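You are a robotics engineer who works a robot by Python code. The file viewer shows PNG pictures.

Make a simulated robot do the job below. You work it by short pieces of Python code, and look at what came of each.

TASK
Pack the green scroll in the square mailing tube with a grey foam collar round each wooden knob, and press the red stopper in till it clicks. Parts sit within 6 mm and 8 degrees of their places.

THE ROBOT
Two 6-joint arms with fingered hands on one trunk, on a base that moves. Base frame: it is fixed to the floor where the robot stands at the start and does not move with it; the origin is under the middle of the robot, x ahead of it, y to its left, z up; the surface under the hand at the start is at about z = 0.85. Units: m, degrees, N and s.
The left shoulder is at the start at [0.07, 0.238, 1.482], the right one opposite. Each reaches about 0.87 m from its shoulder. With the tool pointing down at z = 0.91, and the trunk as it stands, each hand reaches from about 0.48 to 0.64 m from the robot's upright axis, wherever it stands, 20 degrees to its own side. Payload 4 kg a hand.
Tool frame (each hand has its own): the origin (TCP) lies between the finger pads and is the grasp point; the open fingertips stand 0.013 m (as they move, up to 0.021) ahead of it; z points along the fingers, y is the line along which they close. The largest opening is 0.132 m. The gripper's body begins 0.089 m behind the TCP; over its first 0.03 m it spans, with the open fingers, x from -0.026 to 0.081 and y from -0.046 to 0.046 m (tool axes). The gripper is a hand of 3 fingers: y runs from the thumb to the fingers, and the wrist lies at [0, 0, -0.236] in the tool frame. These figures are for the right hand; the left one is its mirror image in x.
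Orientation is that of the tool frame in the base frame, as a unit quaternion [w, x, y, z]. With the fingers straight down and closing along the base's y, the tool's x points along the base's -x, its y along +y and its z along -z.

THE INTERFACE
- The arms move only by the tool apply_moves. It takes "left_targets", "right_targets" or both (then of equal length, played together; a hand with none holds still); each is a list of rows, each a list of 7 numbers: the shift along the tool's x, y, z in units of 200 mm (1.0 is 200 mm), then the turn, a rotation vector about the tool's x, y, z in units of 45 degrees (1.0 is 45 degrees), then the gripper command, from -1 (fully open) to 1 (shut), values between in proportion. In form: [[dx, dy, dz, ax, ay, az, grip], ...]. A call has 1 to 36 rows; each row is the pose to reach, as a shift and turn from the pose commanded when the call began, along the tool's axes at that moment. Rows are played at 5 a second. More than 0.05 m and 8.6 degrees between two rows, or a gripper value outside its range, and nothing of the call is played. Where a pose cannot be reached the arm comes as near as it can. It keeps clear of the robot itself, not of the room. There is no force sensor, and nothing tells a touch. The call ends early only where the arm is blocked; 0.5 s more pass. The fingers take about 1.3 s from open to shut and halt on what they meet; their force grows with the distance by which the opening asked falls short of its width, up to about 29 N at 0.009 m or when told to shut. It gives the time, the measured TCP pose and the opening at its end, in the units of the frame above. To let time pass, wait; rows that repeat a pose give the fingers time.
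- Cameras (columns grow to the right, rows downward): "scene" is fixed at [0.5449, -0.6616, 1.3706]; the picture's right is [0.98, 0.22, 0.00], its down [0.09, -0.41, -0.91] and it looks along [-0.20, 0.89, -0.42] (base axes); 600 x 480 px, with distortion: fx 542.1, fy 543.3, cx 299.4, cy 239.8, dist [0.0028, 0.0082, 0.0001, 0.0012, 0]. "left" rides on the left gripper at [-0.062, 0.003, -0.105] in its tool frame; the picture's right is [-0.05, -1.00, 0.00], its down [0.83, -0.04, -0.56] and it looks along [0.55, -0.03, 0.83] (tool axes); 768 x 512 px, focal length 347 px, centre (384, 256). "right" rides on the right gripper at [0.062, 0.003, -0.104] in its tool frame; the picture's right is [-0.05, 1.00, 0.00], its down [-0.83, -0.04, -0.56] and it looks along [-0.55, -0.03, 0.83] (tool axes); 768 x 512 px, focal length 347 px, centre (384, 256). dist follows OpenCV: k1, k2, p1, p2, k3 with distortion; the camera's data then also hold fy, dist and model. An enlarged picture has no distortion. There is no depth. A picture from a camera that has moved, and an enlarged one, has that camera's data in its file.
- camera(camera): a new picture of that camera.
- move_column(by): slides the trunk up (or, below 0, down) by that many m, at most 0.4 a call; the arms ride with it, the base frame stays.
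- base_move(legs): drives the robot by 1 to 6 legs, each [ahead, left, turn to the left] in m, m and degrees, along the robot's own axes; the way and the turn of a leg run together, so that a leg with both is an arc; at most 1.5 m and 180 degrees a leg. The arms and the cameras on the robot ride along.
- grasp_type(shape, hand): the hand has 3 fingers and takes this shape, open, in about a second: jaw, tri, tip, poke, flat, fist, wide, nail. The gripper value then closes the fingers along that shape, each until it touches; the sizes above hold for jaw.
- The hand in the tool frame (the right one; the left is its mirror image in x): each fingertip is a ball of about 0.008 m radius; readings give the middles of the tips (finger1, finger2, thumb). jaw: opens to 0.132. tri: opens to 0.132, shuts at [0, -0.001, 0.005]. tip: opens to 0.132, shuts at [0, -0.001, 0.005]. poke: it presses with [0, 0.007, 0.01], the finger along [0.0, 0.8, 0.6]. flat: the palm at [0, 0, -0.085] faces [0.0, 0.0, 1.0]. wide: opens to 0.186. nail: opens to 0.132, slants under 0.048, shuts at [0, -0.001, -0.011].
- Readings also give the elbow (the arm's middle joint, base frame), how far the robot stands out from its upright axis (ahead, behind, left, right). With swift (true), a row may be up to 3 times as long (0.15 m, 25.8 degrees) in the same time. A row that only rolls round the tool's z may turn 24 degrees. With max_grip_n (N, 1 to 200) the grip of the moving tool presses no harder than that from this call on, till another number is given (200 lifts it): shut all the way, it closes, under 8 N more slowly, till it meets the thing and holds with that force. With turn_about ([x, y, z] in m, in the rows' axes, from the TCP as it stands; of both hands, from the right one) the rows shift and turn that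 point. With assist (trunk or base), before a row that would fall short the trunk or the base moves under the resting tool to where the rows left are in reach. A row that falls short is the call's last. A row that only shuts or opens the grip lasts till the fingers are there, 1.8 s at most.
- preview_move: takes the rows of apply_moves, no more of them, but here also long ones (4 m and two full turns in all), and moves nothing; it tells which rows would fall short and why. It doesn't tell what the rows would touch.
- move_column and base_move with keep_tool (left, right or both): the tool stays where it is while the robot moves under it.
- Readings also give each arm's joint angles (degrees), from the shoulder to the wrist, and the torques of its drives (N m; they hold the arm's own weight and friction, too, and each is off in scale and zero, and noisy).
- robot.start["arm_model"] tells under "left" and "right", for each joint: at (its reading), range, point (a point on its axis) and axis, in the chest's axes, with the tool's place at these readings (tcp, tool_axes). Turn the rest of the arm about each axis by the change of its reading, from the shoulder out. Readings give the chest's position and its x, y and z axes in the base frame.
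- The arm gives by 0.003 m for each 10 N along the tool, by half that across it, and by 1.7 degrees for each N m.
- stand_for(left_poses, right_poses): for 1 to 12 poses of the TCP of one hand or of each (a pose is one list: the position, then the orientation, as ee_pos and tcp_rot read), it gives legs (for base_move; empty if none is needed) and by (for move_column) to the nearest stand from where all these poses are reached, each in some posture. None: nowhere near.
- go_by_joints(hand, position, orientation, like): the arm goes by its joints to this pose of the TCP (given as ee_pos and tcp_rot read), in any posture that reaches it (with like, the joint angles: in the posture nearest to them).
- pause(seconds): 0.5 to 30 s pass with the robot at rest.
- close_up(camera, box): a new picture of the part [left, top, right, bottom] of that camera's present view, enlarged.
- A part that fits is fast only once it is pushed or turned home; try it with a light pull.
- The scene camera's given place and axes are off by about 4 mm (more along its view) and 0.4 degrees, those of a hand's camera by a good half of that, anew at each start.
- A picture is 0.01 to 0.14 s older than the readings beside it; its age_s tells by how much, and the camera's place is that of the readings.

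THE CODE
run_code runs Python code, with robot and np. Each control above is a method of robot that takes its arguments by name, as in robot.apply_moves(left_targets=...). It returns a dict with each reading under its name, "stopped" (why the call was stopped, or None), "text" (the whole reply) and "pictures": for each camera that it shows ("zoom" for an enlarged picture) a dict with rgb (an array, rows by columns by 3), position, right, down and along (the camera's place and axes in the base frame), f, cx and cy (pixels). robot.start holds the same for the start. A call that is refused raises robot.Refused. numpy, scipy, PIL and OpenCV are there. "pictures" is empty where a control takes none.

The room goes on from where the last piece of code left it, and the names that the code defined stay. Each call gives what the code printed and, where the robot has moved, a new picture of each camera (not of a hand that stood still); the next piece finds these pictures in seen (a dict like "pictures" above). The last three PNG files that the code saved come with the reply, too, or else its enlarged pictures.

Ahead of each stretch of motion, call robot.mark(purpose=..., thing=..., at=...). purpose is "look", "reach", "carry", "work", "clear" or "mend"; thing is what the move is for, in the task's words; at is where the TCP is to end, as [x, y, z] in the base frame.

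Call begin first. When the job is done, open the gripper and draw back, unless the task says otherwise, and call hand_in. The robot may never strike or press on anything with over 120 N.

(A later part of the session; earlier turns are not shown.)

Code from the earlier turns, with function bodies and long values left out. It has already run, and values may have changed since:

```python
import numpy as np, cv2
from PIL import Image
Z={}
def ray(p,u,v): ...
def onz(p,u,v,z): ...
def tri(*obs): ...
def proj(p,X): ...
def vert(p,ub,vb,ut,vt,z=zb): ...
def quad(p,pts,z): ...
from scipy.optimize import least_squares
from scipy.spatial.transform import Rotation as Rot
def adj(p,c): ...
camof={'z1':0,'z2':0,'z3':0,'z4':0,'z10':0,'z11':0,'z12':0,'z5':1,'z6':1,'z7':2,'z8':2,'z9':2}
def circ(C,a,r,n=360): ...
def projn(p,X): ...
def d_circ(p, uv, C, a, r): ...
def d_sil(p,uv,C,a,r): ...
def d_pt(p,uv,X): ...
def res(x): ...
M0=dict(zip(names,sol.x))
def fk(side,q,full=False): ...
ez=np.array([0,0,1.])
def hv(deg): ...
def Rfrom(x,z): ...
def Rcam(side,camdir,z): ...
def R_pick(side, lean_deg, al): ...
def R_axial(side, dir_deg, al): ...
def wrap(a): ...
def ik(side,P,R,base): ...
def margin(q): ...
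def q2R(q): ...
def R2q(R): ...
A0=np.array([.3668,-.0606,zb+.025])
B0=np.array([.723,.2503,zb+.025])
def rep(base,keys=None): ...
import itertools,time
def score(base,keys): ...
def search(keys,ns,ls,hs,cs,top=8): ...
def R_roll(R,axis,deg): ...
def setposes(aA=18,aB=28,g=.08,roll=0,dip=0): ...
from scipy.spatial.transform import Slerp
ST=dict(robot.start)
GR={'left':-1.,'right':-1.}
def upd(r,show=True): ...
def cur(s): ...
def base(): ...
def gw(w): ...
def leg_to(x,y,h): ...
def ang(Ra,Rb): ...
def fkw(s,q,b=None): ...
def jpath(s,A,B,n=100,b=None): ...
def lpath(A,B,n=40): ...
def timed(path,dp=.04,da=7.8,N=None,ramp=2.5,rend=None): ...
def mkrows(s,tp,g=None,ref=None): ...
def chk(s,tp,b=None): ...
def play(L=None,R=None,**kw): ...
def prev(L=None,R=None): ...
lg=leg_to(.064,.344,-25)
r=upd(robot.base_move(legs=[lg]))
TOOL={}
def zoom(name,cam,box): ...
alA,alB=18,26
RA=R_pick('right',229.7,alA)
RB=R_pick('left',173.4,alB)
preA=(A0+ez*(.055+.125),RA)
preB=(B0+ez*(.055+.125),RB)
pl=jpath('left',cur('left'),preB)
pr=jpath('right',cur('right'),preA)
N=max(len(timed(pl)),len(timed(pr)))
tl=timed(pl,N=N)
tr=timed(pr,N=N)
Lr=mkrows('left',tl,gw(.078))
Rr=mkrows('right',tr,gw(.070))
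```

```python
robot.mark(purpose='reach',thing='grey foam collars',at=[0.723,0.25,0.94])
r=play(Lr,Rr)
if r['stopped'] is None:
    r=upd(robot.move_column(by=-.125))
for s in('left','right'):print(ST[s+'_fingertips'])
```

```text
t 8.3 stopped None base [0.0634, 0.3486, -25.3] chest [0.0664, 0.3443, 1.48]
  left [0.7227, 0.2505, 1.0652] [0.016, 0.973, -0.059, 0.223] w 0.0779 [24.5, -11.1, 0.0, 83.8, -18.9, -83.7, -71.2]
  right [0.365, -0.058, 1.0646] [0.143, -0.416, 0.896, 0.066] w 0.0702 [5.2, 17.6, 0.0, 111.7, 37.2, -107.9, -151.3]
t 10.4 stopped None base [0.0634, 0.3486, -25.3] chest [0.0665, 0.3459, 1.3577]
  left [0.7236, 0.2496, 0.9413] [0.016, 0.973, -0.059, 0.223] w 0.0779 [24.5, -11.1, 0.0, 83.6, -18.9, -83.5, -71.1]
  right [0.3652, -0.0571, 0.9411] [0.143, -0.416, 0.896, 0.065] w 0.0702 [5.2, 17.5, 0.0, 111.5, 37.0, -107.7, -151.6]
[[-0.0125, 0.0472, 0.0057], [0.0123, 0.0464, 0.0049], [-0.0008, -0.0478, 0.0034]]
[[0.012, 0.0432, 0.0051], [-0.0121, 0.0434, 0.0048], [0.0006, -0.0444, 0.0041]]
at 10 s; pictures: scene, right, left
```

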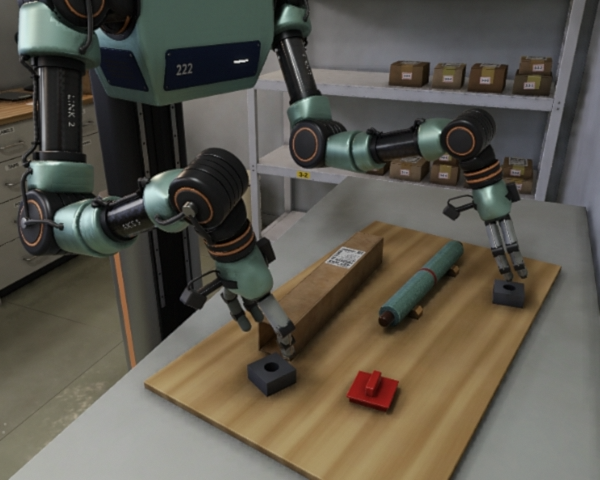

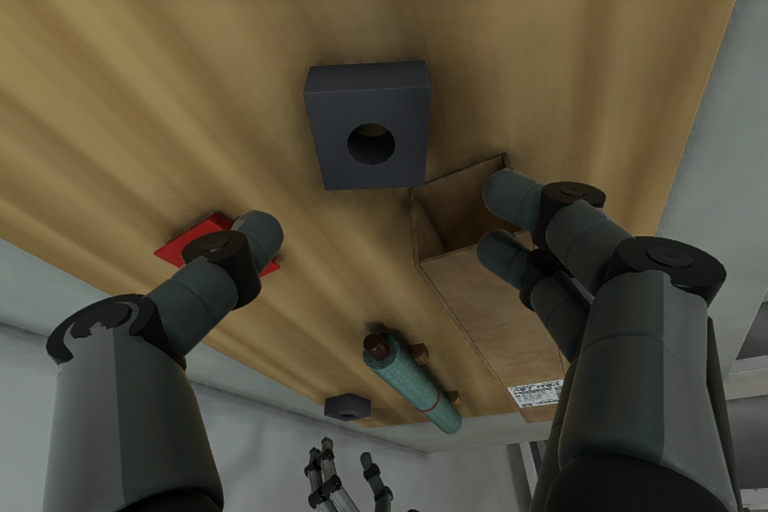

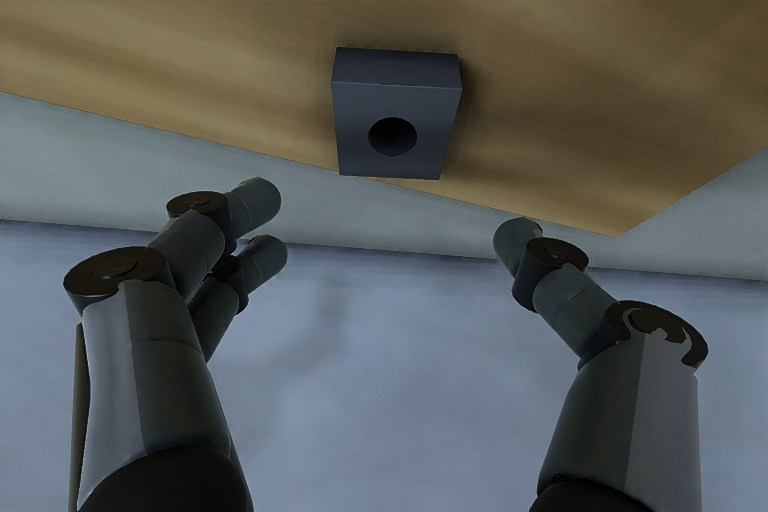

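```python
zoom('b1','right',[262,52,478,196])
zoom('b2','left',[290,42,506,186])
zoom('b3','right',[380,140,590,280])
```

```text
at 10 s; pictures: b1.png, b2.png, b3.png
```

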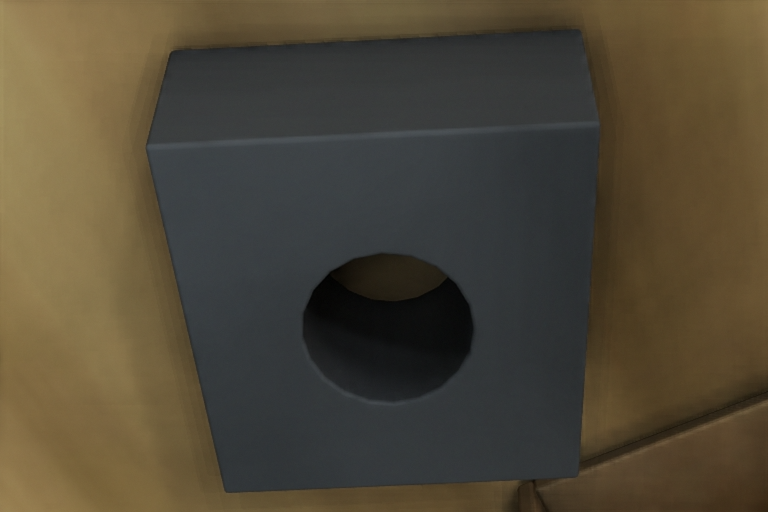

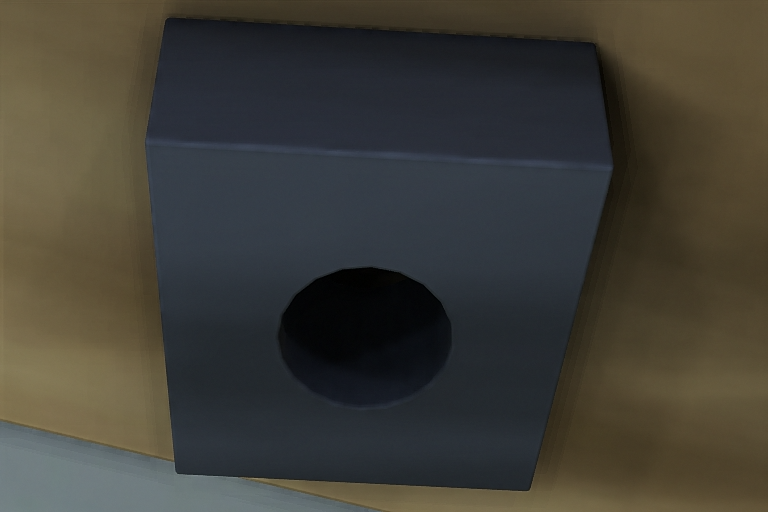

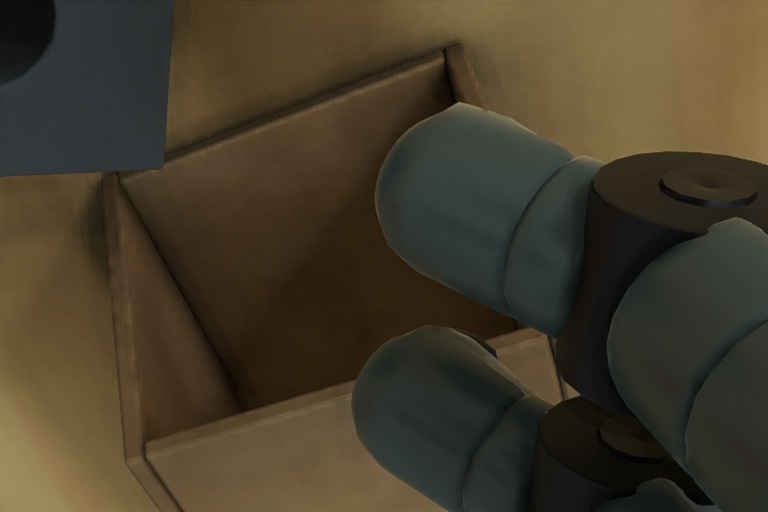

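```python
def adjc(p,c):
    q=dict(p);B=np.stack([p['right'],p['down'],p['along']],1);U,_,Vt=np.linalg.svd(B);B=U@Vt
    q['position']=np.array(p['position'])+B@c[:3];B2=B@Rot.from_rotvec(c[3:6]).as_matrix()
    q['right'],q['down'],q['along']=B2.T;return q
PAR=dict(M0);PAR.update(px=.5113,py=-.063,pyaw=np.radians(79.5),pw=.058,ph=.014,hl=.038,hw=.011,hh=.03,ti=.052,hr=.0107,pi=.052)
def m_tube(m,l,s,h):
    a=hv(np.degrees(m['tyaw']));n=np.array([a[1],-a[0],0]);return np.array([m['tx'],m['ty'],m['zb']])+a*l*m['tl']+n*s*m['tw']/2+ez*h*m['tw']
def m_col(m,pre,i,j,k):
    e=hv(np.degrees(m[pre+'yaw']));f=np.cross(ez,e);return np.array([m[pre+'x'],m[pre+'y'],m['zb']])+(e*i+f*j)*m['cw']/2+ez*k*m['ch']
def m_st(m,i,j,kind):
    e=hv(np.degrees(m['pyaw']));f=np.cross(ez,e);C=np.array([m['px'],m['py'],m['zb']])
    if kind=='f':return C+(e*i+f*j)*m['pw']/2+ez*m['ph']
    if kind=='p':return C+(e*i+f*j)*m['pi']/2
    return C+e*i*m['hl']/2+f*j*m['hw']/2+ez*m['hh']
def m_sc(m):
    a=hv(np.degrees(m['syaw']));return np.array([m['sx'],m['sy'],m['sz']]),a
OBS=[]
def o_pt(k,uv,f,s=1.):OBS.append((k,s,lambda p,m:d_pt(p,uv,f(m))))
def o_tube(k,uv,*c):o_pt(k,uv,lambda m:m_tube(m,*c))
def o_col(k,uv,*c):o_pt(k,uv,lambda m:m_col(m,*c))
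def o_st(k,uv,*c):o_pt(k,uv,lambda m:m_st(m,*c))
def o_sil(k,uvs,r):
    for uv in uvs:OBS.append((k,1.,lambda p,m,uv=uv:[d_sil(p,uv,*m_sc(m),m[r])]))
def o_circ(k,uvs,end,r,tip=False,dr=0):
    def f(p,m,uv):
        C,a=m_sc(m);return [d_circ(p,uv,C+a*end*(m['sl']/2+(m['kl'] if tip else 0)),a,m[r]+dr)]
    for uv in uvs:OBS.append((k,1.5,lambda p,m,uv=uv:f(p,m,uv)))
for k,uv,c in [('z3',(149,51),(1,1,1)),('z7',(202,139),(1,1,1)),('z3',(40,28),(1,-1,1)),('z7',(101,401),(1,-1,1)),('z7',(183,79),(1,1,0)),('z9',(553,429),(0,-1,1)),('z9',(560,94),(0,1,0)),('z12',(129,77),(0,-1,1)),('z12',(412,167),(0,1,1)),('z12',(413,442),(0,1,0)),('z12',(139,347),(0,-1,0)),('b3',(102,174),(0,1,0)),('b3',(462,42),(0,-1,0)),('b3',(124,464),(0,1,1))]:o_tube(k,uv,*c)
for k,uv,c in [('z4',(187,142),(-1,1,1)),('z4',(405,174),(1,1,1)),('z4',(182,239),(-1,-1,1)),('z4',(410,275),(1,-1,1)),('z4',(167,322),(-1,-1,0)),('z4',(394,360),(1,-1,0)),('z5',(511,192),(-1,1,1)),('z5',(402,415),(1,1,1)),('z5',(285,176),(-1,-1,1)),('z5',(225,150),(-1,-1,0)),('z5',(136,366),(1,-1,0)),
  ('a3',(550,60),(-1,1,1)),('a3',(548,345),(1,1,1)),('a3',(257,177),(-1,-1,1)),('a3',(273,446),(1,-1,1)),('a3',(196,166),(-1,-1,0)),('a3',(215,424),(1,-1,0)),('a3',(473,53),(-1,1,0)),
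  ('b2',(145,141),(-1,-1,1)),('b2',(613,167),(-1,1,1)),('b2',(176,474),(1,-1,1)),('b2',(530,491),(1,1,1)),('b2',(166,17),(-1,-1,0)),('b2',(595,42),(-1,1,0))]:o_col(k,uv,'b',*c)
for k,uv,c in [('z1',(157,325),(-1,-1,1)),('z1',(243,406),(1,-1,1)),('z1',(372,344),(1,1,1)),('z1',(283,269),(-1,1,1)),('z1',(244,465),(1,-1,0)),('z1',(372,403),(1,1,0)),('z1',(160,385),(-1,-1,0)),
  ('b1',(146,147),(1,-1,1)),('b1',(600,124),(-1,-1,1)),('b1',(225,492),(1,1,1)),('b1',(579,477),(-1,1,1)),('b1',(171,51),(1,-1,0)),('b1',(581,29),(-1,-1,0))]:o_col(k,uv,'a',*c)
for k,pre,uvs in [('b1','a',[(303,327),(473,325),(386,253),(388,403)]),('b2','b',[(279,334),(452,336),(366,267),(366,408)])]:
    for uv in uvs:OBS.append((k,1.,lambda p,m,uv=uv,pre=pre:[d_circ(p,uv,m_col(m,pre,0,0,1),ez,m['hr'])]))
for k,uv,c in [('z2',(206,153),(1,1,'f')),('z2',(128,305),(-1,1,'f')),('z2',(381,374),(-1,-1,'f')),('z2',(444,215),(1,-1,'f')),('z2',(144,340),(-1,1,'p')),('z2',(366,403),(-1,-1,'p')),('a2',(166,96),(-1,1,'f')),('a2',(325,446),(-1,-1,'f')),('a2',(601,341),(1,-1,'f')),
   ('z2',(243,252),(-1,1,'h')),('z2',(294,262),(-1,-1,'h')),('z2',(339,162),(1,-1,'h')),('z2',(293,151),(1,1,'h')),('a2',(254,227),(-1,1,'h')),('a2',(286,298),(-1,-1,'h')),('a2',(483,221),(1,-1,'h')),('a2',(455,145),(1,1,'h'))]:o_st(k,uv,*c)
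o_sil('z10',[(287,0),(130,150),(590,8),(320,300)],'sr');o_sil('z11',[(0,323),(230,103),(143,478),(370,228)],'sr');o_sil('z8',[(219,0),(600,265),(0,185),(420,445)],'sr');o_sil('z6',[(160,2),(767,293),(600,0),(767,89)],'sr');o_sil('a1',[(240,153),(760,147),(220,404),(760,398)],'sr')
o_circ('z10',[(90,222),(226,360),(298,285),(155,158),(240,190)],-1,'sr',dr=-.0004);o_circ('z8',[(621,305),(555,407),(460,452),(600,358)],-1,'sr',dr=-.0004);o_circ('z11',[(290,84),(350,107),(386,175)],1,'sr',dr=-.0004)
o_circ('z10',[(175,207),(222,230),(244,278)],-1,'kr');o_circ('a1',[(219,255),(213,315)],1,'kr')
o_sil('z10',[(140,221),(100,261),(180,362),(232,305)],'kr');o_sil('z8',[(606,352),(512,436)],'kr');o_sil('a1',[(100,216),(190,215),(90,348),(170,347)],'kr')
o_circ('z10',[(85,312),(116,280),(155,298),(170,335),(140,367),(105,352)],-1,'ker',True);o_circ('a1',[(53,295),(70,270)],1,'ker',True)
CAM=np.zeros((3,6))
def solve(free=None,cams=True,show=True,obs=None):
    global CAM
    obs=obs or OBS;free=free or list(PAR);ks=sorted({o[0] for o in obs})
    shot={k:(camof[k],tuple(np.round(Z[k]['position'],4))) for k in ks};shots=sorted({v for v in shot.values() if v[0]>0})
    sig=np.array([[.004,.004,.006,.007,.007,.007],[.002]*3+[.004]*3,[.002]*3+[.004]*3]);ss=np.array([.0004]*3+[.0015]*3)
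    def f(x,det=False):
        m=dict(PAR);m.update(zip(free,x));cs=x[len(free):len(free)+18].reshape(3,6) if cams else CAM
        sh=x[len(x)-6*len(shots):].reshape(-1,6) if shots else np.zeros((0,6))
        P={k:adjc(Z[k],cs[camof[k]]+(sh[shots.index(shot[k])] if camof[k] else 0)) for k in ks}
        r=[np.array(fn(P[k],m))/(s*(.0004 if camof[k]==0 else .0003)) for k,s,fn in obs]
        if det:return r,m,cs,sh
        return np.concatenate(r+[(cs/sig).ravel(),(sh/ss).ravel()])
    x0=np.r_[[PAR[k] for k in free],CAM.ravel() if cams else [],np.zeros(6*len(shots))]
    sol=least_squares(f,x0,loss='soft_l1',x_scale=.001)
    r,m,cs,sh=f(sol.x,True);PAR.update(m);CAM=cs.copy()
    sd=np.sqrt(np.diag(np.linalg.pinv(sol.jac.T@sol.jac)))
    if show:
        print({k:(round(float(np.degrees(PAR[k])),2) if 'yaw' in k else round(float(PAR[k]),4),round(float(np.degrees(e) if 'yaw' in k else e*1000),2)) for k,e in zip(free,sd)})
        print(CAM);print('shots mm',np.round(sh*1000,1).tolist())
        print('big',[(i,o[0],np.round(x,1).tolist()) for i,(o,x) in enumerate(zip(obs,r)) if np.abs(x).max()>1.6])
t=time.time();solve();print(time.time()-t)
```

```text
{'zb': (0.8641, 1.55), 'tx': (0.357, 0.8), 'ty': (-0.0035, 0.89), 'tyaw': (73.27, 0.12), 'tw': (0.0573, 0.2), 'tl': (0.372, 0.82), 'sx': (0.5775, 0.55), 'sy': (0.2513, 0.55), 'sz': (0.888, 1.54), 'syaw': (68.17, 0.12), 'sr': (0.019, 0.09), 'sl': (0.3056, 0.92), 'kr': (0.0098, 0.13), 'kl': (0.0229, 0.25), 'ker': (0.0076, 0.28), 'bx': (0.7237, 0.56), 'by': (0.2519, 0.64), 'byaw': (-6.73, 0.19), 'cw': (0.05, 0.16), 'ch': (0.0234, 0.21), 'ax': (0.3682, 0.83), 'ay': (-0.0589, 0.9), 'ayaw': (-40.47, 0.23), 'px': (0.5116, 0.77), 'py': (-0.0593, 0.81), 'pyaw': (79.37, 0.23), 'pw': (0.0576, 0.29), 'ph': (0.0124, 0.52), 'hl': (0.0385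, 0.32), 'hw': (0.0113, 0.31), 'hh': (0.0273, 0.52), 'ti': (0.0582, 0.0), 'hr': (0.0108, 0.13), 'pi': (0.0511, 0.63)}
[[-0.003  -0.0019  0.0056 -0.0012  0.0003 -0.0011]
 [ 0.0005 -0.0008  0.0012 -0.0006  0.003   0.0008]
 [-0.0018 -0.0001 -0.0044 -0.0007  0.0032  0.0037]]
shots mm [[-0.1, 0.0, 0.1, -0.3, -0.2, -1.0], [0.1, -0.1, 0.1, 0.4, 0.6, 0.4], [-0.0, 0.1, -0.1, -0.2, -0.0, 0.6], [0.1, 0.2, -0.2, -0.4, 0.9, 1.0], [-0.1, -0.3, 0.1, 0.5, -0.2, -0.2], [-0.1, 0.0, 0.0, -0.2, -0.2, -0.3]]
big [(11, 'b3', [-0.1, 1.9]), (44, 'z1', [-0.3, -1.8])]
23.406667470932007
at 10 s; pictures: none, as the robot has not moved
```

```python
zoom('c1','left',[190,165,340,295])
zoom('c2','left',[460,190,588,275])
zoom('c3','right',[200,195,328,280])
for k,s in(('c1','left'),('c2','left'),('c3','right'),('b3','right')):
    P,R=cur(s);p=adjc(Z[k],CAM[camof[k]])
    print(k,[(proj(p,P+R@np.array(t)).round(0).tolist(),round(p['f']*.008/((P+R@np.array(t)-p['position'])@p['along']))) for t in ST[s+'_fingertips']])
```

```text
c1 [([335.0, 119.0], 89), ([381.0, 355.0], 81), ([1357.0, 288.0], 84)]
c2 [([-1244.0, 33.0], 136), ([-1175.0, 392.0], 123), ([312.0, 290.0], 128)]
c3 [([1828.0, -29.0], 141), ([1779.0, 330.0], 127), ([345.0, 228.0], 132)]
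b3 [([456.0, 183.0], 86), ([426.0, 402.0], 77), ([-448.0, 340.0], 81)]
at 10 s; pictures: c1.png, c2.png, c3.png
```

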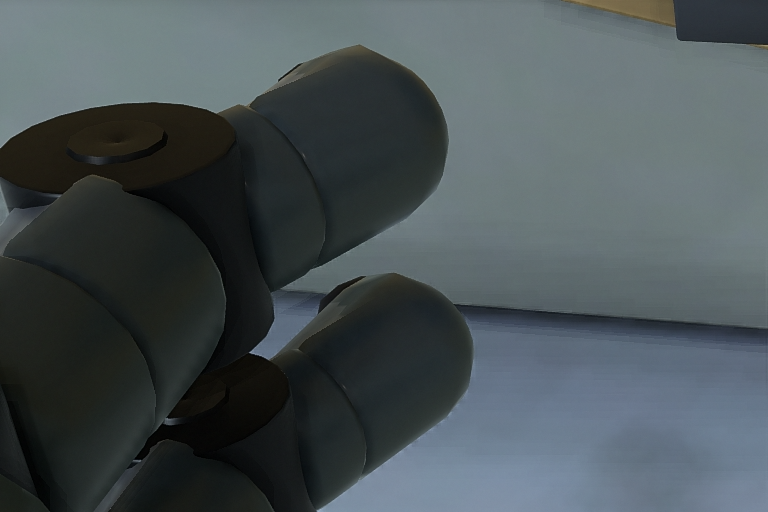

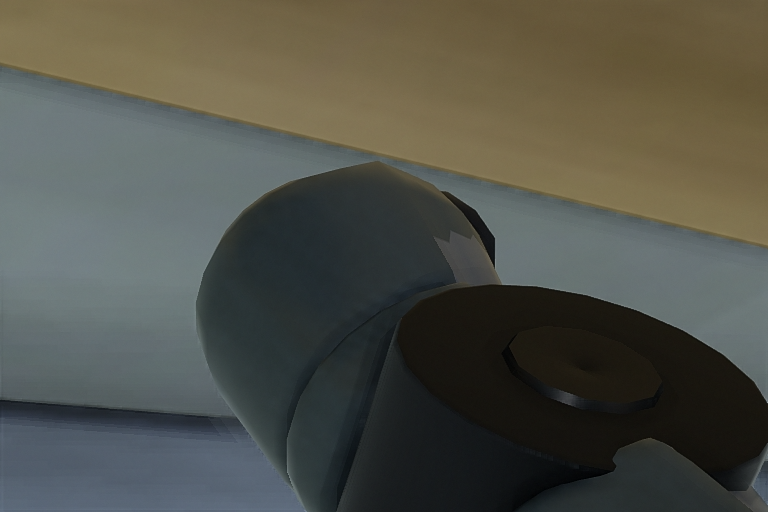

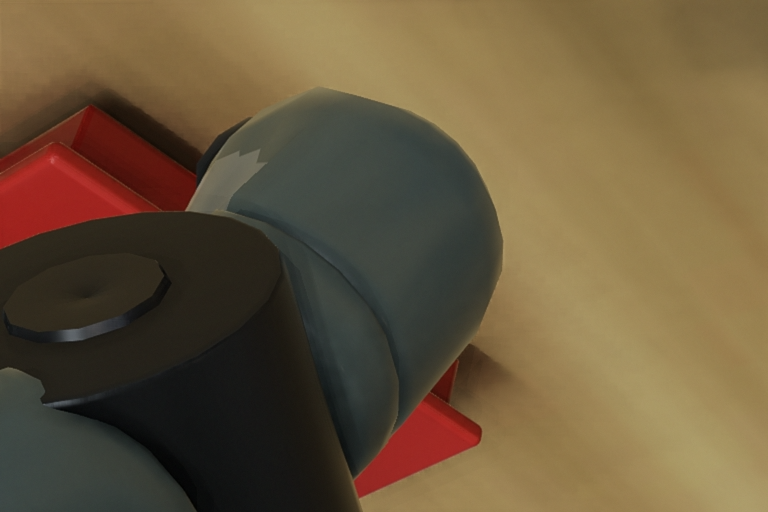

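```python
zoom('c4','scene',[215,290,315,370])
zoom('c5','scene',[470,240,550,304])
for k,s in(('c4','right'),('c5','left')):
    P,R=cur(s);p=adjc(Z[k],CAM[camof[k]])
    print(k,[(proj(p,P+R@np.array(t)).round(0).tolist(),round(p['f']*.008/((P+R@np.array(t)-p['position'])@p['along']))) for t in ST[s+'_fingertips']])
```

```text
c4 [([189.0, 225.0], 34), ([268.0, 166.0], 33), ([442.0, 370.0], 36)]
c5 [([285.0, 283.0], 36), ([398.0, 251.0], 36), ([333.0, 88.0], 33)]
at 10 s; pictures: c4.png, c5.png
```

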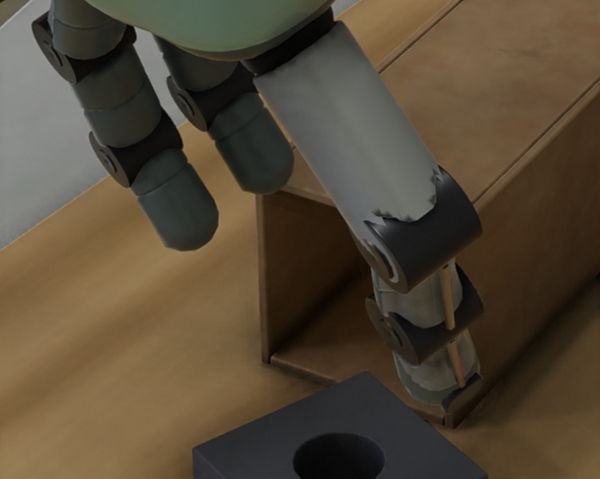

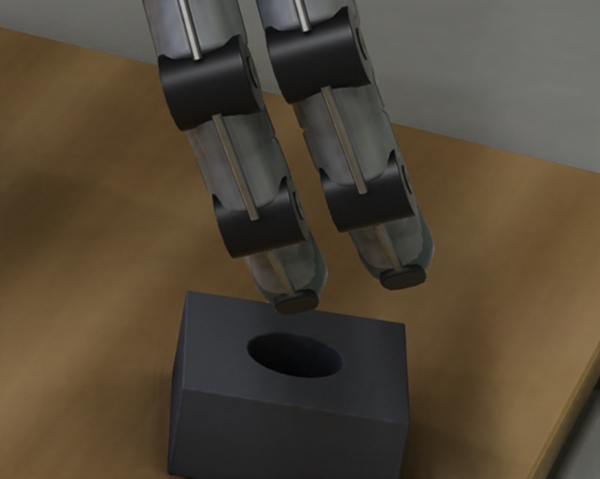

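```python
def o_tip(k,s,i,uv,sg=1.7):
    P,R=cur(s);X=P+R@np.array(ST[s+'_fingertips'][i]);o_pt(k,uv,lambda m:X,sg)
for a in [('c1','left',0,(357,135)),('c1','left',1,(390,356)),('c2','left',2,(329,303)),('c3','right',2,(365,240)),('b3','right',0,(463,196)),('b3','right',1,(430,404)),('c4','right',0,(186,218),2.5),('c4','right',1,(262,161),2.5),('c5','left',0,(291,278),2.5),('c5','left',1,(398,253),2.5)]:o_tip(*a)
o_st('c3',(92,105),-1,-1,'p');o_st('c3',(54,141),-1,-1,'f')
PAR.pop('ti');solve()
```

```text
{'zb': (0.8636, 0.51), 'tx': (0.3578, 0.46), 'ty': (-0.0046, 0.58), 'tyaw': (73.37, 0.09), 'tw': (0.0572, 0.2), 'tl': (0.3725, 0.71), 'sx': (0.5779, 0.37), 'sy': (0.251, 0.57), 'sz': (0.8873, 0.52), 'syaw': (68.21, 0.08), 'sr': (0.019, 0.09), 'sl': (0.3063, 0.91), 'kr': (0.0098, 0.13), 'kl': (0.023, 0.24), 'ker': (0.0075, 0.28), 'bx': (0.7237, 0.42), 'by': (0.2512, 0.38), 'byaw': (-6.64, 0.17), 'cw': (0.05, 0.15), 'ch': (0.0235, 0.21), 'ax': (0.369, 0.45), 'ay': (-0.0601, 0.51), 'ayaw': (-40.31, 0.27), 'px': (0.5115, 0.5), 'py': (-0.0598, 0.63), 'pyaw': (79.21, 0.23), 'pw': (0.0575, 0.3), 'ph': (0.0119, 0.51), 'hl': (0.0386, 0.32), 'hw': (0.0113, 0.31), 'hh': (0.0269, 0.5), 'hr': (0.0108, 0.13), 'pi': (0.0505, 0.73)}
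[[-0.0045  0.0014  0.0078  0.0009  0.0024 -0.0023]
 [ 0.0017 -0.0027 -0.     -0.0068 -0.0007 -0.0014]
 [-0.0023 -0.0005 -0.0041 -0.0005  0.0043  0.0031]]
shots mm [[-0.2, 0.2, -0.1, -4.4, -8.3, -9.8], [0.3, -0.3, 0.3, 0.9, 1.2, 1.4], [-0.0, 0.0, -0.1, 0.2, 0.5, 0.3], [0.4, 0.1, -0.1, -0.4, 2.0, 0.9], [-0.4, -0.2, -0.0, 0.3, -0.5, -0.1], [-0.1, -0.0, 0.0, 0.0, -0.3, -0.3]]
big [(13, 'b3', [-0.0, -2.4]), (100, 'z10', [-1.8]), (118, 'z8', [-2.0]), (131, 'c1', [-2.1, -1.5]), (141, 'c3', [-75.9, 59.7]), (142, 'c3', [-87.0, 72.3])]
at 10 s; pictures: none, as the robot has not moved
```

```python
del OBS[-2:]
o_st('c3',(92,105),-1,1,'p');o_st('c3',(54,141),-1,1,'f');o_st('c3',(483,434),1,1,'f')
solve()
```

```text
{'zb': (0.8636, 0.5), 'tx': (0.3574, 0.4), 'ty': (-0.004, 0.56), 'tyaw': (73.36, 0.08), 'tw': (0.0573, 0.18), 'tl': (0.3727, 0.63), 'sx': (0.5777, 0.38), 'sy': (0.2514, 0.52), 'sz': (0.8871, 0.51), 'syaw': (68.26, 0.08), 'sr': (0.019, 0.09), 'sl': (0.306, 0.83), 'kr': (0.0099, 0.13), 'kl': (0.023, 0.24), 'ker': (0.0076, 0.28), 'bx': (0.7236, 0.43), 'by': (0.251, 0.34), 'byaw': (-6.59, 0.17), 'cw': (0.05, 0.14), 'ch': (0.0233, 0.21), 'ax': (0.3686, 0.37), 'ay': (-0.0594, 0.52), 'ayaw': (-40.35, 0.22), 'px': (0.5123, 0.41), 'py': (-0.0609, 0.53), 'pyaw': (79.57, 0.2), 'pw': (0.0576, 0.25), 'ph': (0.0128, 0.42), 'hl': (0.0385, 0.32), 'hw': (0.0113, 0.31), 'hh': (0.0279, 0.45), 'hr': (0.0108, 0.13), 'pi': (0.0497, 1.04)}
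[[-0.0007  0.0004  0.0047  0.0008 -0.0019  0.0004]
 [-0.0005 -0.0014  0.0013 -0.0031  0.0046 -0.0012]
 [-0.0027 -0.0005 -0.0044 -0.0013  0.0045  0.0027]]
shots mm [[0.0, -0.2, 0.1, -0.2, 0.9, -1.0], [0.1, 0.0, 0.1, -0.3, 0.4, 0.1], [-0.1, 0.1, -0.1, 0.1, -0.9, 0.7], [0.2, 0.2, -0.2, -0.4, 1.2, 0.9], [-0.2, -0.4, 0.0, 0.7, -0.4, -0.2], [-0.0, 0.1, 0.1, -0.5, -0.2, -0.2]]
big [(11, 'b3', [-0.3, 1.7]), (44, 'z1', [-0.4, -1.8]), (63, 'z2', [2.6, 1.6]), (141, 'c3', [2.2, -3.0]), (142, 'c3', [0.1, 2.4])]
at 10 s; pictures: none, as the robot has not moved
```

```python
zb=PAR['zb']
RA=R_pick('right',np.degrees(PAR['ayaw'])+270,alA);RB=R_pick('left',np.degrees(PAR['byaw'])+180,alB)
gA=(np.array([PAR['ax'],PAR['ay'],zb+.016])-RA@[0,-.0005,.0046],RA)
gB=(np.array([PAR['bx'],PAR['by'],zb+.0155])-RB@[0,-.0005,.0044],RB)
tl=timed(lpath(cur('left'),gB),N=6);tr=timed(lpath(cur('right'),gA),N=6)
chk('left',tl);chk('right',tr)
Lr=mkrows('left',tl);Rr=mkrows('right',tr)
robot.mark(purpose='reach',thing='grey foam collars',at=gB[0].tolist())
r=play(Lr+[Lr[-1][:6]+[1.]],Rr+[Rr[-1][:6]+[1.]],max_grip_n=10)
print(gB[0],gA[0])
for s in('left','right'):print(ST[s+'_fingertips'])
```

```text
left 6 rows; margin [12, 12, 12, 12, 13, 13] elbow z min 1.083 tcp z min 0.883
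right 6 rows; margin [8, 9, 11, 13, 14, 14] elbow z min 1.051 tcp z min 0.884
t 14.4 stopped None base [0.0634, 0.3486, -25.3] chest [0.0666, 0.3458, 1.3576]
  left [0.7222, 0.2523, 0.8819] [0.012, 0.972, -0.055, 0.226] w 0.0473 [22.6, -10.3, 0.0, 75.6, -19.3, -73.9, -67.9]
  right [0.367, -0.0604, 0.8844] [0.143, -0.416, 0.896, 0.066] w 0.0464 [2.9, 15.2, 0.0, 103.4, 33.1, -99.4, -157.6]
[0.7216 0.2507 0.883 ] [ 0.3673 -0.0602  0.884 ]
[[-0.0118, 0.0339, 0.0055], [0.012, 0.0327, 0.0053], [-0.0003, -0.0302, 0.0043]]
[[0.0121, 0.0319, 0.0049], [-0.0114, 0.0319, 0.0049], [0.0004, -0.0314, 0.0033]]
at 14 s; pictures: scene, right, left
```

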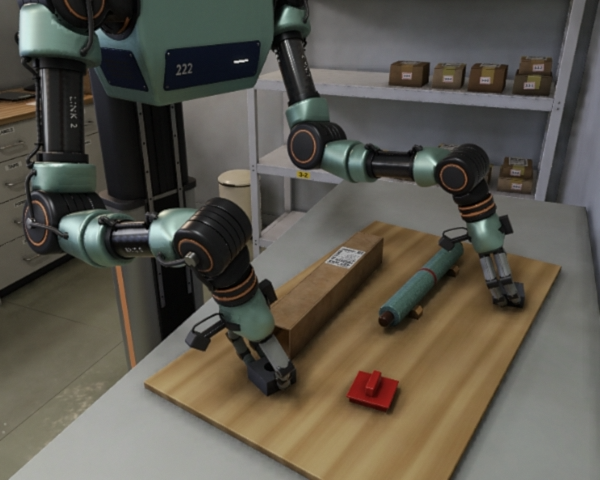

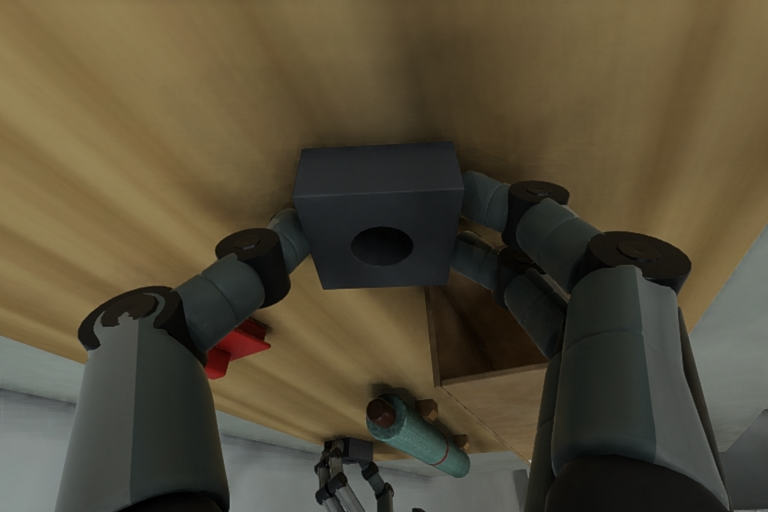

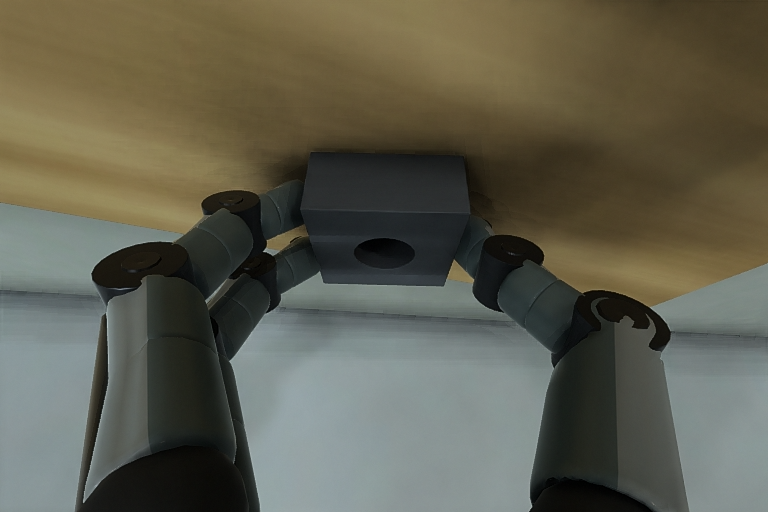

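```python
zoom('d1','right',[258,133,504,297])
zoom('d2','left',[270,142,498,294])
zoom('d3','right',[340,340,550,480])
```

```text
at 14 s; pictures: d1.png, d2.png, d3.png
```

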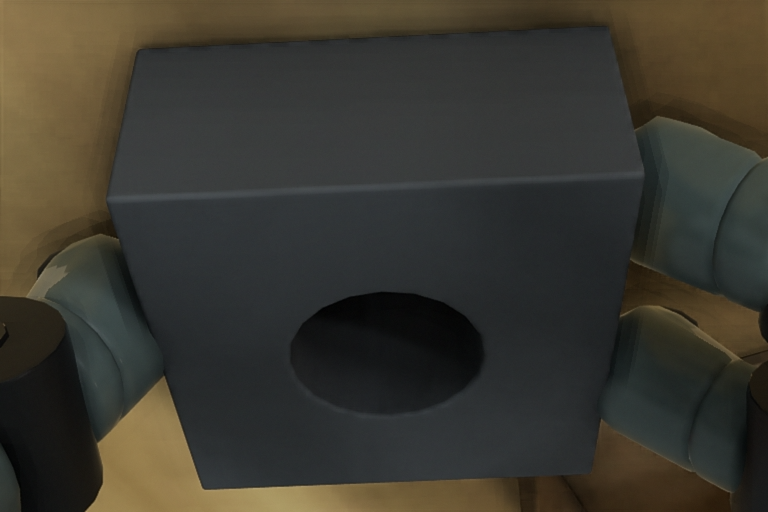

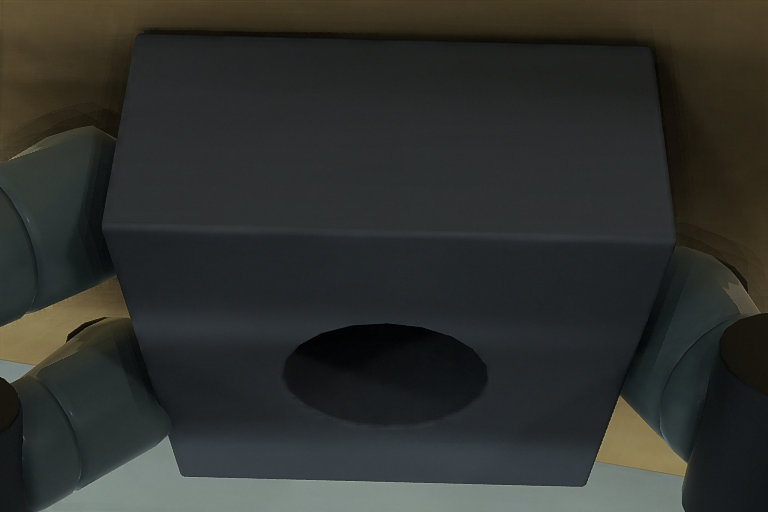

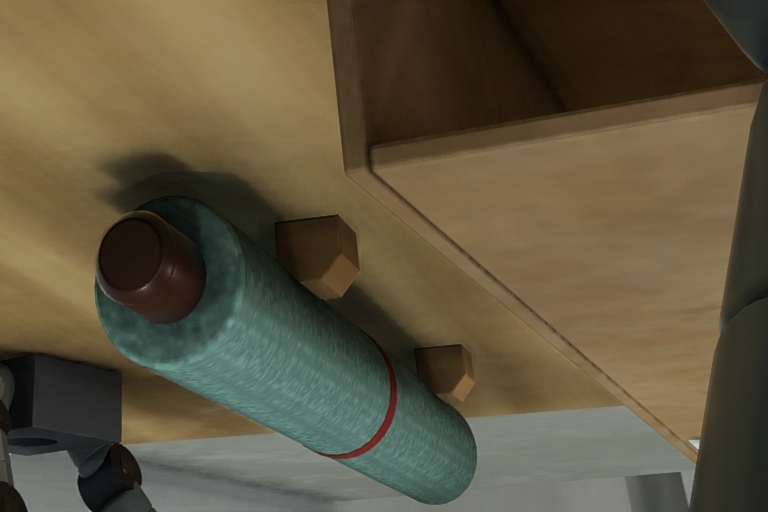

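```python
o_sil('d3',[(300,285),(430,390),(200,398),(400,492)],'sr');o_circ('d3',[(95,290),(150,367),(243,280),(180,197)],-1,'sr',dr=-.0004)
o_circ('d3',[(100,255),(130,219),(161,250),(130,290)],-1,'ker',True);o_circ('d3',[(205,275),(168,322)],-1,'kr');o_tube('d3',(346,175),0,1,1)
solve()
def pnp(k,pts,X0,R0,show=True):
    p=adjc(Z[k],CAM[camof[k]]) if isinstance(k,str) else k
    def f(x):
        R=R0@Rot.from_rotvec(x[3:]).as_matrix();return np.concatenate([proj(p,X0+x[:3]+R@np.array(c))-uv for uv,c in pts])
    s=least_squares(f,np.zeros(6),x_scale=.001)
    if show:print('pnp res',np.round(s.fun,1))
    return X0+s.x[:3],R0@Rot.from_rotvec(s.x[3:]).as_matrix()
# collar frame: x = camera side (up when placed), y = picture right, z = hole axis away from the hand
def colpts(tl_,tr_,ml,mr,bl,br,side):
    h=PAR['cw']/2;t=PAR['ch']/2
    return [(uv,c) for uv,c in [(tl_,(h,-h,t)),(tr_,(h,h,t)),(ml,(h,-h,-t)),(mr,(h,h,-t)),(bl,(-h,-h,-t)),(br,(-h,h,-t))] if uv is not None]
HELD={}
def held(k,side,pts):
    P,R=TOOL[k];sg=1 if side=='right' else -1;a=np.radians(alA if side=='right' else alB)
    cam=R[:,0]*sg;zc=R[:,2]*np.cos(a)+cam*np.sin(a);R0=Rfrom(cam,zc)
    X,Rc=pnp(k,pts,P+R[:,2]*.008,R0);print(side,'world',X,'\n',Rc)
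    HELD[side]=(R.T@(X-P),R.T@Rc);print('in hand',HELD[side][0]);return X,Rc
held('d1','right',colpts((137,49),(609,26),(107,199),(645,173),(203,490),(591,474),'right'))
held('d2','left',colpts((136,33),(652,46),(102,228),(676,243),(182,477),(586,487),'left'))
print(PAR['zb']+PAR['ch']/2)
```

```text
{'zb': (0.8635, 0.5), 'tx': (0.3574, 0.39), 'ty': (-0.0041, 0.56), 'tyaw': (73.35, 0.08), 'tw': (0.0572, 0.18), 'tl': (0.3727, 0.63), 'sx': (0.5778, 0.37), 'sy': (0.2513, 0.51), 'sz': (0.8872, 0.5), 'syaw': (68.25, 0.08), 'sr': (0.019, 0.08), 'sl': (0.3059, 0.83), 'kr': (0.0098, 0.13), 'kl': (0.023, 0.24), 'ker': (0.0075, 0.2), 'bx': (0.7237, 0.41), 'by': (0.2511, 0.34), 'byaw': (-6.58, 0.17), 'cw': (0.0501, 0.14), 'ch': (0.0234, 0.21), 'ax': (0.3687, 0.37), 'ay': (-0.0595, 0.51), 'ayaw': (-40.33, 0.22), 'px': (0.5123, 0.4), 'py': (-0.0611, 0.49), 'pyaw': (79.58, 0.2), 'pw': (0.0576, 0.24), 'ph': (0.0129, 0.4), 'hl': (0.0386, 0.32), 'hw': (0.0113, 0.31), 'hh': (0.0281, 0.44), 'hr': (0.0108, 0.13), 'pi': (0.0494, 1.12)}
[[-0.001   0.0003  0.0047  0.0005 -0.0016 -0.    ]
 [ 0.     -0.0006  0.0012 -0.0017  0.0041 -0.0026]
 [-0.0026 -0.0005 -0.0043 -0.0009  0.0046  0.0029]]
shots mm [[-0.3, -0.7, 0.2, 0.2, -0.0, -1.0], [0.5, 0.2, -0.2, 0.3, 3.2, -1.0], [0.0, 0.0, 0.1, -0.4, 0.0, 0.6], [-0.1, 0.1, -0.1, -0.3, -1.3, 1.0], [0.2, 0.2, -0.2, -0.3, 1.2, 0.9], [-0.3, -0.3, 0.0, 0.6, -0.4, -0.2], [-0.0, 0.1, 0.1, -0.3, -0.1, -0.2]]
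big [(11, 'b3', [-0.4, 1.7]), (44, 'z1', [-0.4, -1.8]), (63, 'z2', [3.0, 1.8]), (100, 'z10', [-1.6]), (131, 'c1', [-1.7, -1.3]), (141, 'c3', [2.5, -3.2]), (142, 'c3', [0.0, 2.1]), (144, 'd3', [-2.8]), (146, 'd3', [1.6])]
pnp res [ 0.4  0.7 -0.2  0.2 -0.7 -0.4  0.6  0.1  0.  -0.1 -0.1 -0.4]
right world [ 0.3699 -0.0591  0.8743] 
 [[-0.6485 -0.7612  0.0069]
 [-0.7612  0.6485 -0.0015]
 [-0.0033 -0.0062 -1.    ]]
in hand [ 0.0004 -0.0013  0.0105]
pnp res [-0.1  1.8  0.7  1.4 -1.2 -0.6  1.  -1.2 -0.1 -1.  -0.3 -0.5]
left world [0.7228 0.2512 0.8757] 
 [[-0.9975  0.0711 -0.    ]
 [ 0.0711  0.9974  0.0071]
 [ 0.0005  0.0071 -1.    ]]
in hand [-0.0021  0.0011  0.0059]
0.8751433289328763
at 14 s; pictures: none, as the robot has not moved
```

```python
pc=dict(position=np.array([.062,.003,-.104]),right=np.array([-.0527,.9986,0]),down=np.array([-.8317,-.0435,-.5535]),along=np.array([-.5527,-.0298,.8329]),f=347.1,cx=384,cy=256)
def onx(u,v,x):
    o,d=ray(pc,u,v);return o+d*(x-o[0])/d[0]
J={}
for w,pts in {.132:[(675,260),(635,193),(108,312),(138,248)],.070:[(668,258),(572,190),(100,318),(214,243)],.047:[(638,250),(538,189),(120,310),(246,243)]}.items():
    J[w]=[onx(*pts[0],.0225),onx(*pts[1],.0215),onx(*pts[2],.0115),onx(*pts[3],.0105)];print(w,np.array(J[w])[:,1:].round(4).tolist())
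```

```text
0.132 [[0.0556, -0.0502], [0.0675, -0.0181], [-0.0621, -0.0458], [-0.0734, -0.0162]]
0.07 [[0.0548, -0.0494], [0.0527, -0.0142], [-0.0626, -0.0477], [-0.0507, -0.0153]]
0.047 [[0.051, -0.0463], [0.0441, -0.0124], [-0.0596, -0.0453], [-0.0407, -0.0162]]
at 14 s; pictures: none, as the robot has not moved
```

```python
def hand_sph(side,w):
    S_=[]
    pip=np.interp(w,[0,.047,.07,.132],[.050,.058,.061,.061]);dip=np.interp(w,[0,.047,.07,.132],[.025,.044,.053,.072])
    for x,sg in((.012,1),(-.012,1),(0,-1)):
        ch=[np.array([x,sg*(w/2+.008),.0047]),np.array([x,sg*dip,-.015]),np.array([x,sg*pip,-.047]),np.array([x,sg*.034,-.09])];rs=[.008,.0105,.012,.012]
        for i in range(3):
            for u in np.linspace(0,1,4,endpoint=False):S_.append([*(ch[i]*(1-u)+ch[i+1]*u),rs[i]*(1-u)+rs[i+1]*u])
    for z in(-.1,-.125,-.15):
        for y in(-.031,0,.031):
            for x in(-.013,.013):S_.append([x,y,z,.016])
    for z in(-.14,-.16):
        for y in(-.015,.015):S_.append([-.037,y,z,.011])
    for y in(-.012,.015):S_.append([.068,y,-.113,.019])
    S_+=[[.05,0,-.14,.012],[0,0,-.18,.036],[0,0,-.2363,.055]]
    S_=np.array(S_)
    if side=='left':S_[:,0]*=-1
    return S_
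def sd_box(X,C,R,h):
    q=np.abs((X-C)@R)-h;return np.linalg.norm(np.maximum(q,0),axis=-1)+np.minimum(q.max(-1),0)
def Rz(d):return Rot.from_euler('z',d,degrees=True).as_matrix()
def sd_cyl(X,C,a,r,hl):
    d=X-C;t=d@a;q=np.stack([np.linalg.norm(d-np.outer(t,a),axis=1)-r,np.abs(t)-hl],1);return np.linalg.norm(np.maximum(q,0),axis=1)+np.minimum(q.max(1),0)
zb=PAR['zb'];Cs,aS=m_sc(PAR);nS=np.array([aS[1],-aS[0],0]);aT=hv(np.degrees(PAR['tyaw']));nT=np.array([aT[1],-aT[0],0]);Mo=m_tube(PAR,0,0,.5)
Rp=Rz(np.degrees(PAR['pyaw']));Cp=np.array([PAR['px'],PAR['py'],zb])
OB={'board':lambda X:X[:,2]-zb,
'tube':lambda X:sd_box(X,Mo+aT*.1863,Rfrom(aT,ez),[.1863,.0287,.0287]),
'stop':lambda X:np.minimum(sd_box(X,Cp+ez*.0065,Rp,[.029,.029,.0065]),sd_box(X,Cp+ez*.014,Rp,[.0195,.0057,.0142])),
'scroll':lambda X:np.minimum(sd_cyl(X,Cs,aS,.019,.153),sd_cyl(X,Cs,aS,.01,.176)),
'rests':lambda X:np.minimum(*[sd_box(X,np.r_[Cs[:2],zb+.009]+aS*s*.091,Rfrom(aS,ez),[.012,.031,.009]) for s in(1,-1)])}
def clr(side,tp,w,obs=None,held=None):
    ws=[w]*len(tp) if np.isscalar(w) else w;out={}
    for i,((P,R),w) in enumerate(zip(tp,ws)):
        H=hand_sph(side,w)
        if held is not None:H=np.r_[H,held]
        X=P+H[:,:3]@R.T
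        for k in obs or OB:
            d=OB[k](X)-H[:,3];j=d.argmin()
            if k not in out or d[j]<out[k][0]:out[k]=(round(float(d[j]),4),i,H[j,:3].round(3).tolist())
    print(side,out)
def col_sph(side):
    t,R=HELD[side];return np.array([[*(t+R@np.array([i*.025,j*.025,k*.0117])),0] for i in(-1,0,1) for j in(-1,0,1) for k in(-1,1)])
def tool_for(side,X,Rc):
    t,Rh=HELD[side];R=Rc@Rh.T;return X-R@t,R
def col_now(side):
    P,R=cur(side);t,Rh=HELD[side];return P+R@t,R@Rh
def knobpose(side,gap,dz):
    s=-1 if side=='right' else 1;X=Cs+s*aS*(.176+gap+.0117);X[2]=zb+.025+dz
    return tool_for(side,X,Rfrom(ez,-s*aS))
def bump(path,h,p=.5):
    n=len(path);return [(P+ez*h*np.sin(np.pi*(i/(n-1))**p),R) for i,(P,R) in enumerate(path)]
def carry(side,A,B,h,delay=.1,n=120):
    # joint-space turn, straight way with a lift that begins upright
    jp=jpath(side,A,B,n);out=[]
    for u in np.linspace(0,1,n):
        v=np.clip((u-delay)/(1-delay),0,1);v=v*v*(3-2*v)*.35+v*.65
        v=v*min(1,v/.08)**.5 if v<.08 else v
        R=jp[int(round(v*(n-1)))][1];lift=h*np.sin(np.pi*u**.5)
        out.append((A[0]+(B[0]-A[0])*v+ez*lift,R))
    return out
pr=carry('right',cur('right'),knobpose('right',.026,.012),.075);pl=carry('left',cur('left'),knobpose('left',.026,.012),.05)
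N=max(len(timed(pl)),len(timed(pr)));tl=timed(pl,N=N);tr=timed(pr,N=N)
chk('left',tl);chk('right',tr)
clr('right',tr,.047,held=col_sph('right'));clr('left',tl,.047,held=col_sph('left'))
for a,b in list(zip(tl,tr))[::2]:print(a[0],a[1][:,2],b[0],b[1][:,2])
```

```text
left 27 rows; margin [13, 12, 12, 14, 17, 20, 19, 16, 14, 13, 12, 11, 10, 10, 10, 10, 10, 11, 11, 12, 12, 13, 13, 14, 14, 14, 14] elbow z min 1.083 tcp z min 0.887
right 27 rows; margin [14, 11, 6, 5, 5, 5, 5, 6, 6, 7, 8, 9, 10, 10, 11, 12, 13, 14, 15, 16, 17, 18, 19, 20, 21, 21, 22] elbow z min 1.052 tcp z min 0.892
right {'board': (0.0067, 0, [0.028, 0.024, 0.014]), 'tube': (0.008, 20, [0.0, -0.058, -0.047]), 'stop': (0.0097, 26, [-0.012, 0.046, -0.068]), 'scroll': (0.0261, 26, [-0.02, -0.001, 0.029]), 'rests': (0.099, 26, [-0.02, -0.026, 0.029])}
left {'board': (0.0054, 0, [0.016, 0.025, 0.028]), 'tube': (0.1223, 0, [-0.068, -0.012, -0.113]), 'stop': (0.2656, 0, [-0.012, 0.058, -0.047]), 'scroll': (0.0023, 19, [0.014, -0.025, 0.027]), 'rests': (0.0479, 12, [-0.008, -0.024, 0.016])}
[0.7222 0.2523 0.887 ] [ 0.4384 -0.0482 -0.8975] [ 0.367  -0.0604  0.8922] [ 0.2012  0.2371 -0.9504]
[0.722  0.2529 0.9253] [ 0.4352 -0.0492 -0.899 ] [ 0.3675 -0.06    0.9497] [ 0.2011  0.2408 -0.9495]
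[0.7163 0.2711 0.9332] [ 0.3118 -0.0871 -0.9461] [ 0.379  -0.0508  0.9605] [ 0.2007  0.3232 -0.9248]
[0.7107 0.2888 0.9349] [ 0.1806 -0.13   -0.9749] [ 0.39   -0.042   0.9622] [ 0.2031  0.4058 -0.8911]
[0.7047 0.3081 0.9342] [ 0.0543 -0.1786 -0.9824] [ 0.4022 -0.0322  0.9601] [ 0.2086  0.4842 -0.8497]
[0.699  0.3262 0.9322] [-0.0626 -0.2348 -0.97  ] [ 0.4139 -0.0229  0.9562] [ 0.217   0.5575 -0.8013]
[0.6936 0.3433 0.9296] [-0.166  -0.2999 -0.9394] [ 0.4248 -0.0141  0.9515] [ 0.2283  0.6249 -0.7466]
[0.6881 0.3608 0.9265] [-0.2521 -0.3741 -0.8925] [ 0.4364 -0.0048  0.9457] [ 0.2424  0.6858 -0.6862]
[0.6824 0.3791 0.9229] [-0.3176 -0.4565 -0.8311] [0.448  0.0044 0.9393] [ 0.2591  0.7396 -0.6212]
[0.6771 0.3959 0.9192] [-0.3596 -0.5453 -0.7571] [0.4584 0.0128 0.933 ] [ 0.2783  0.7857 -0.5524]
[0.6714 0.414  0.9147] [-0.3761 -0.6377 -0.6722] [0.4702 0.0223 0.9251] [ 0.2999  0.824  -0.4808]
[0.6658 0.4317 0.9097] [-0.3656 -0.7297 -0.5778] [0.4811 0.031  0.917 ] [ 0.3236  0.854  -0.4073]
[0.6603 0.4493 0.9038] [-0.3309 -0.8118 -0.4812] [0.4919 0.0396 0.9076] [ 0.3483  0.875  -0.3363]
[0.6582 0.456  0.9011] [-0.3108 -0.8419 -0.4412] [0.496  0.0429 0.9033] [ 0.3586  0.8813 -0.3078]
at 14 s; pictures: none, as the robot has not moved
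```

```python
def bulge(path,vec,p=1.):
    n=len(path);return [(P+np.array(vec)*np.sin(np.pi*(i/(n-1))**p)**2,R) for i,(P,R) in enumerate(path)]
pr2=bulge(pr,ez*.016+nS*.012,2.);pl2=bulge(pl,ez*.018+nS*.022+aS*.012,1.8)
N=max(len(timed(pl2)),len(timed(pr2)));tl=timed(pl2,N=N);tr=timed(pr2,N=N)
chk('left',tl);chk('right',tr)
clr('right',tr,.047,held=col_sph('right'));clr('left',tl,.047,held=col_sph('left'))
Lr=mkrows('left',tl);Rr=mkrows('right',tr);prev(Lr,Rr)
```

```text
left 27 rows; margin [13, 12, 12, 14, 17, 20, 19, 16, 14, 13, 12, 11, 10, 10, 10, 10, 10, 10, 10, 11, 11, 12, 12, 13, 14, 14, 14] elbow z min 1.083 tcp z min 0.887
right 27 rows; margin [14, 11, 6, 5, 5, 5, 5, 5, 6, 7, 7, 8, 9, 9, 10, 11, 12, 13, 14, 15, 16, 17, 19, 20, 21, 21, 22] elbow z min 1.052 tcp z min 0.892
right {'board': (0.0067, 0, [0.028, 0.024, 0.014]), 'tube': (0.0145, 23, [0.0, -0.058, -0.047]), 'stop': (0.0097, 26, [-0.012, 0.046, -0.068]), 'scroll': (0.0261, 26, [-0.02, -0.001, 0.029]), 'rests': (0.099, 26, [-0.02, -0.026, 0.029])}
left {'board': (0.0054, 0, [0.016, 0.025, 0.028]), 'tube': (0.1223, 0, [-0.068, -0.012, -0.113]), 'stop': (0.2656, 0, [-0.012, 0.058, -0.047]), 'scroll': (0.0177, 21, [0.014, -0.025, 0.027]), 'rests': (0.0588, 8, [-0.031, -0.023, 0.005])}
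every row is in reach
left fingertips at the last pose, as now bent (base frame): [[0.684, 0.435, 0.912], [0.687, 0.445, 0.89], [0.627, 0.464, 0.899]]
right fingertips at the last pose, as now bent (base frame): [[0.53, 0.038, 0.912], [0.527, 0.031, 0.89], [0.469, 0.057, 0.901]]
at 14 s; pictures: scene
```

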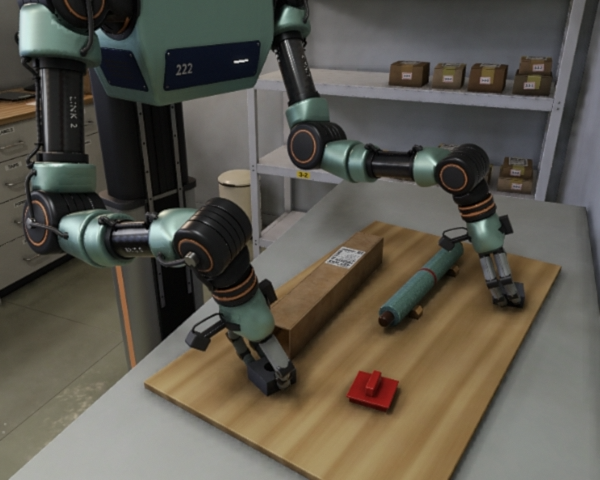

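```python
robot.mark(purpose='carry',thing='grey foam collars',at=tr[-1][0].tolist())
r=play(Lr,Rr)
for s,t_ in(('left',tl),('right',tr)):
    P,R=cur(s);print(s,'err mm',(P-t_[-1][0])*1000,'deg',np.degrees(Rot.from_matrix(R@t_[-1][1].T).as_rotvec()))
```

```text
t 21.0 stopped None base [0.0634, 0.3486, -25.3] chest [0.0665, 0.346, 1.3578]
  left [0.6578, 0.4565, 0.9021] [0.313, 0.707, 0.471, -0.425] w 0.047 [26.4, 33.5, 0.0, 38.0, 89.1, -100.2, -29.3]
  right [0.4963, 0.0416, 0.9012] [-0.326, 0.672, 0.452, 0.487] w 0.0464 [25.9, 8.3, 0.0, 48.9, 77.9, -93.4, -17.1]
left err mm [-0.3984  0.5145  1.0011] deg [ 0.0893 -0.0767  0.2826]
right err mm [ 0.3183 -1.3218 -2.0719] deg [-0.2299  0.2103 -0.1688]
at 21 s; pictures: scene, right, left
```

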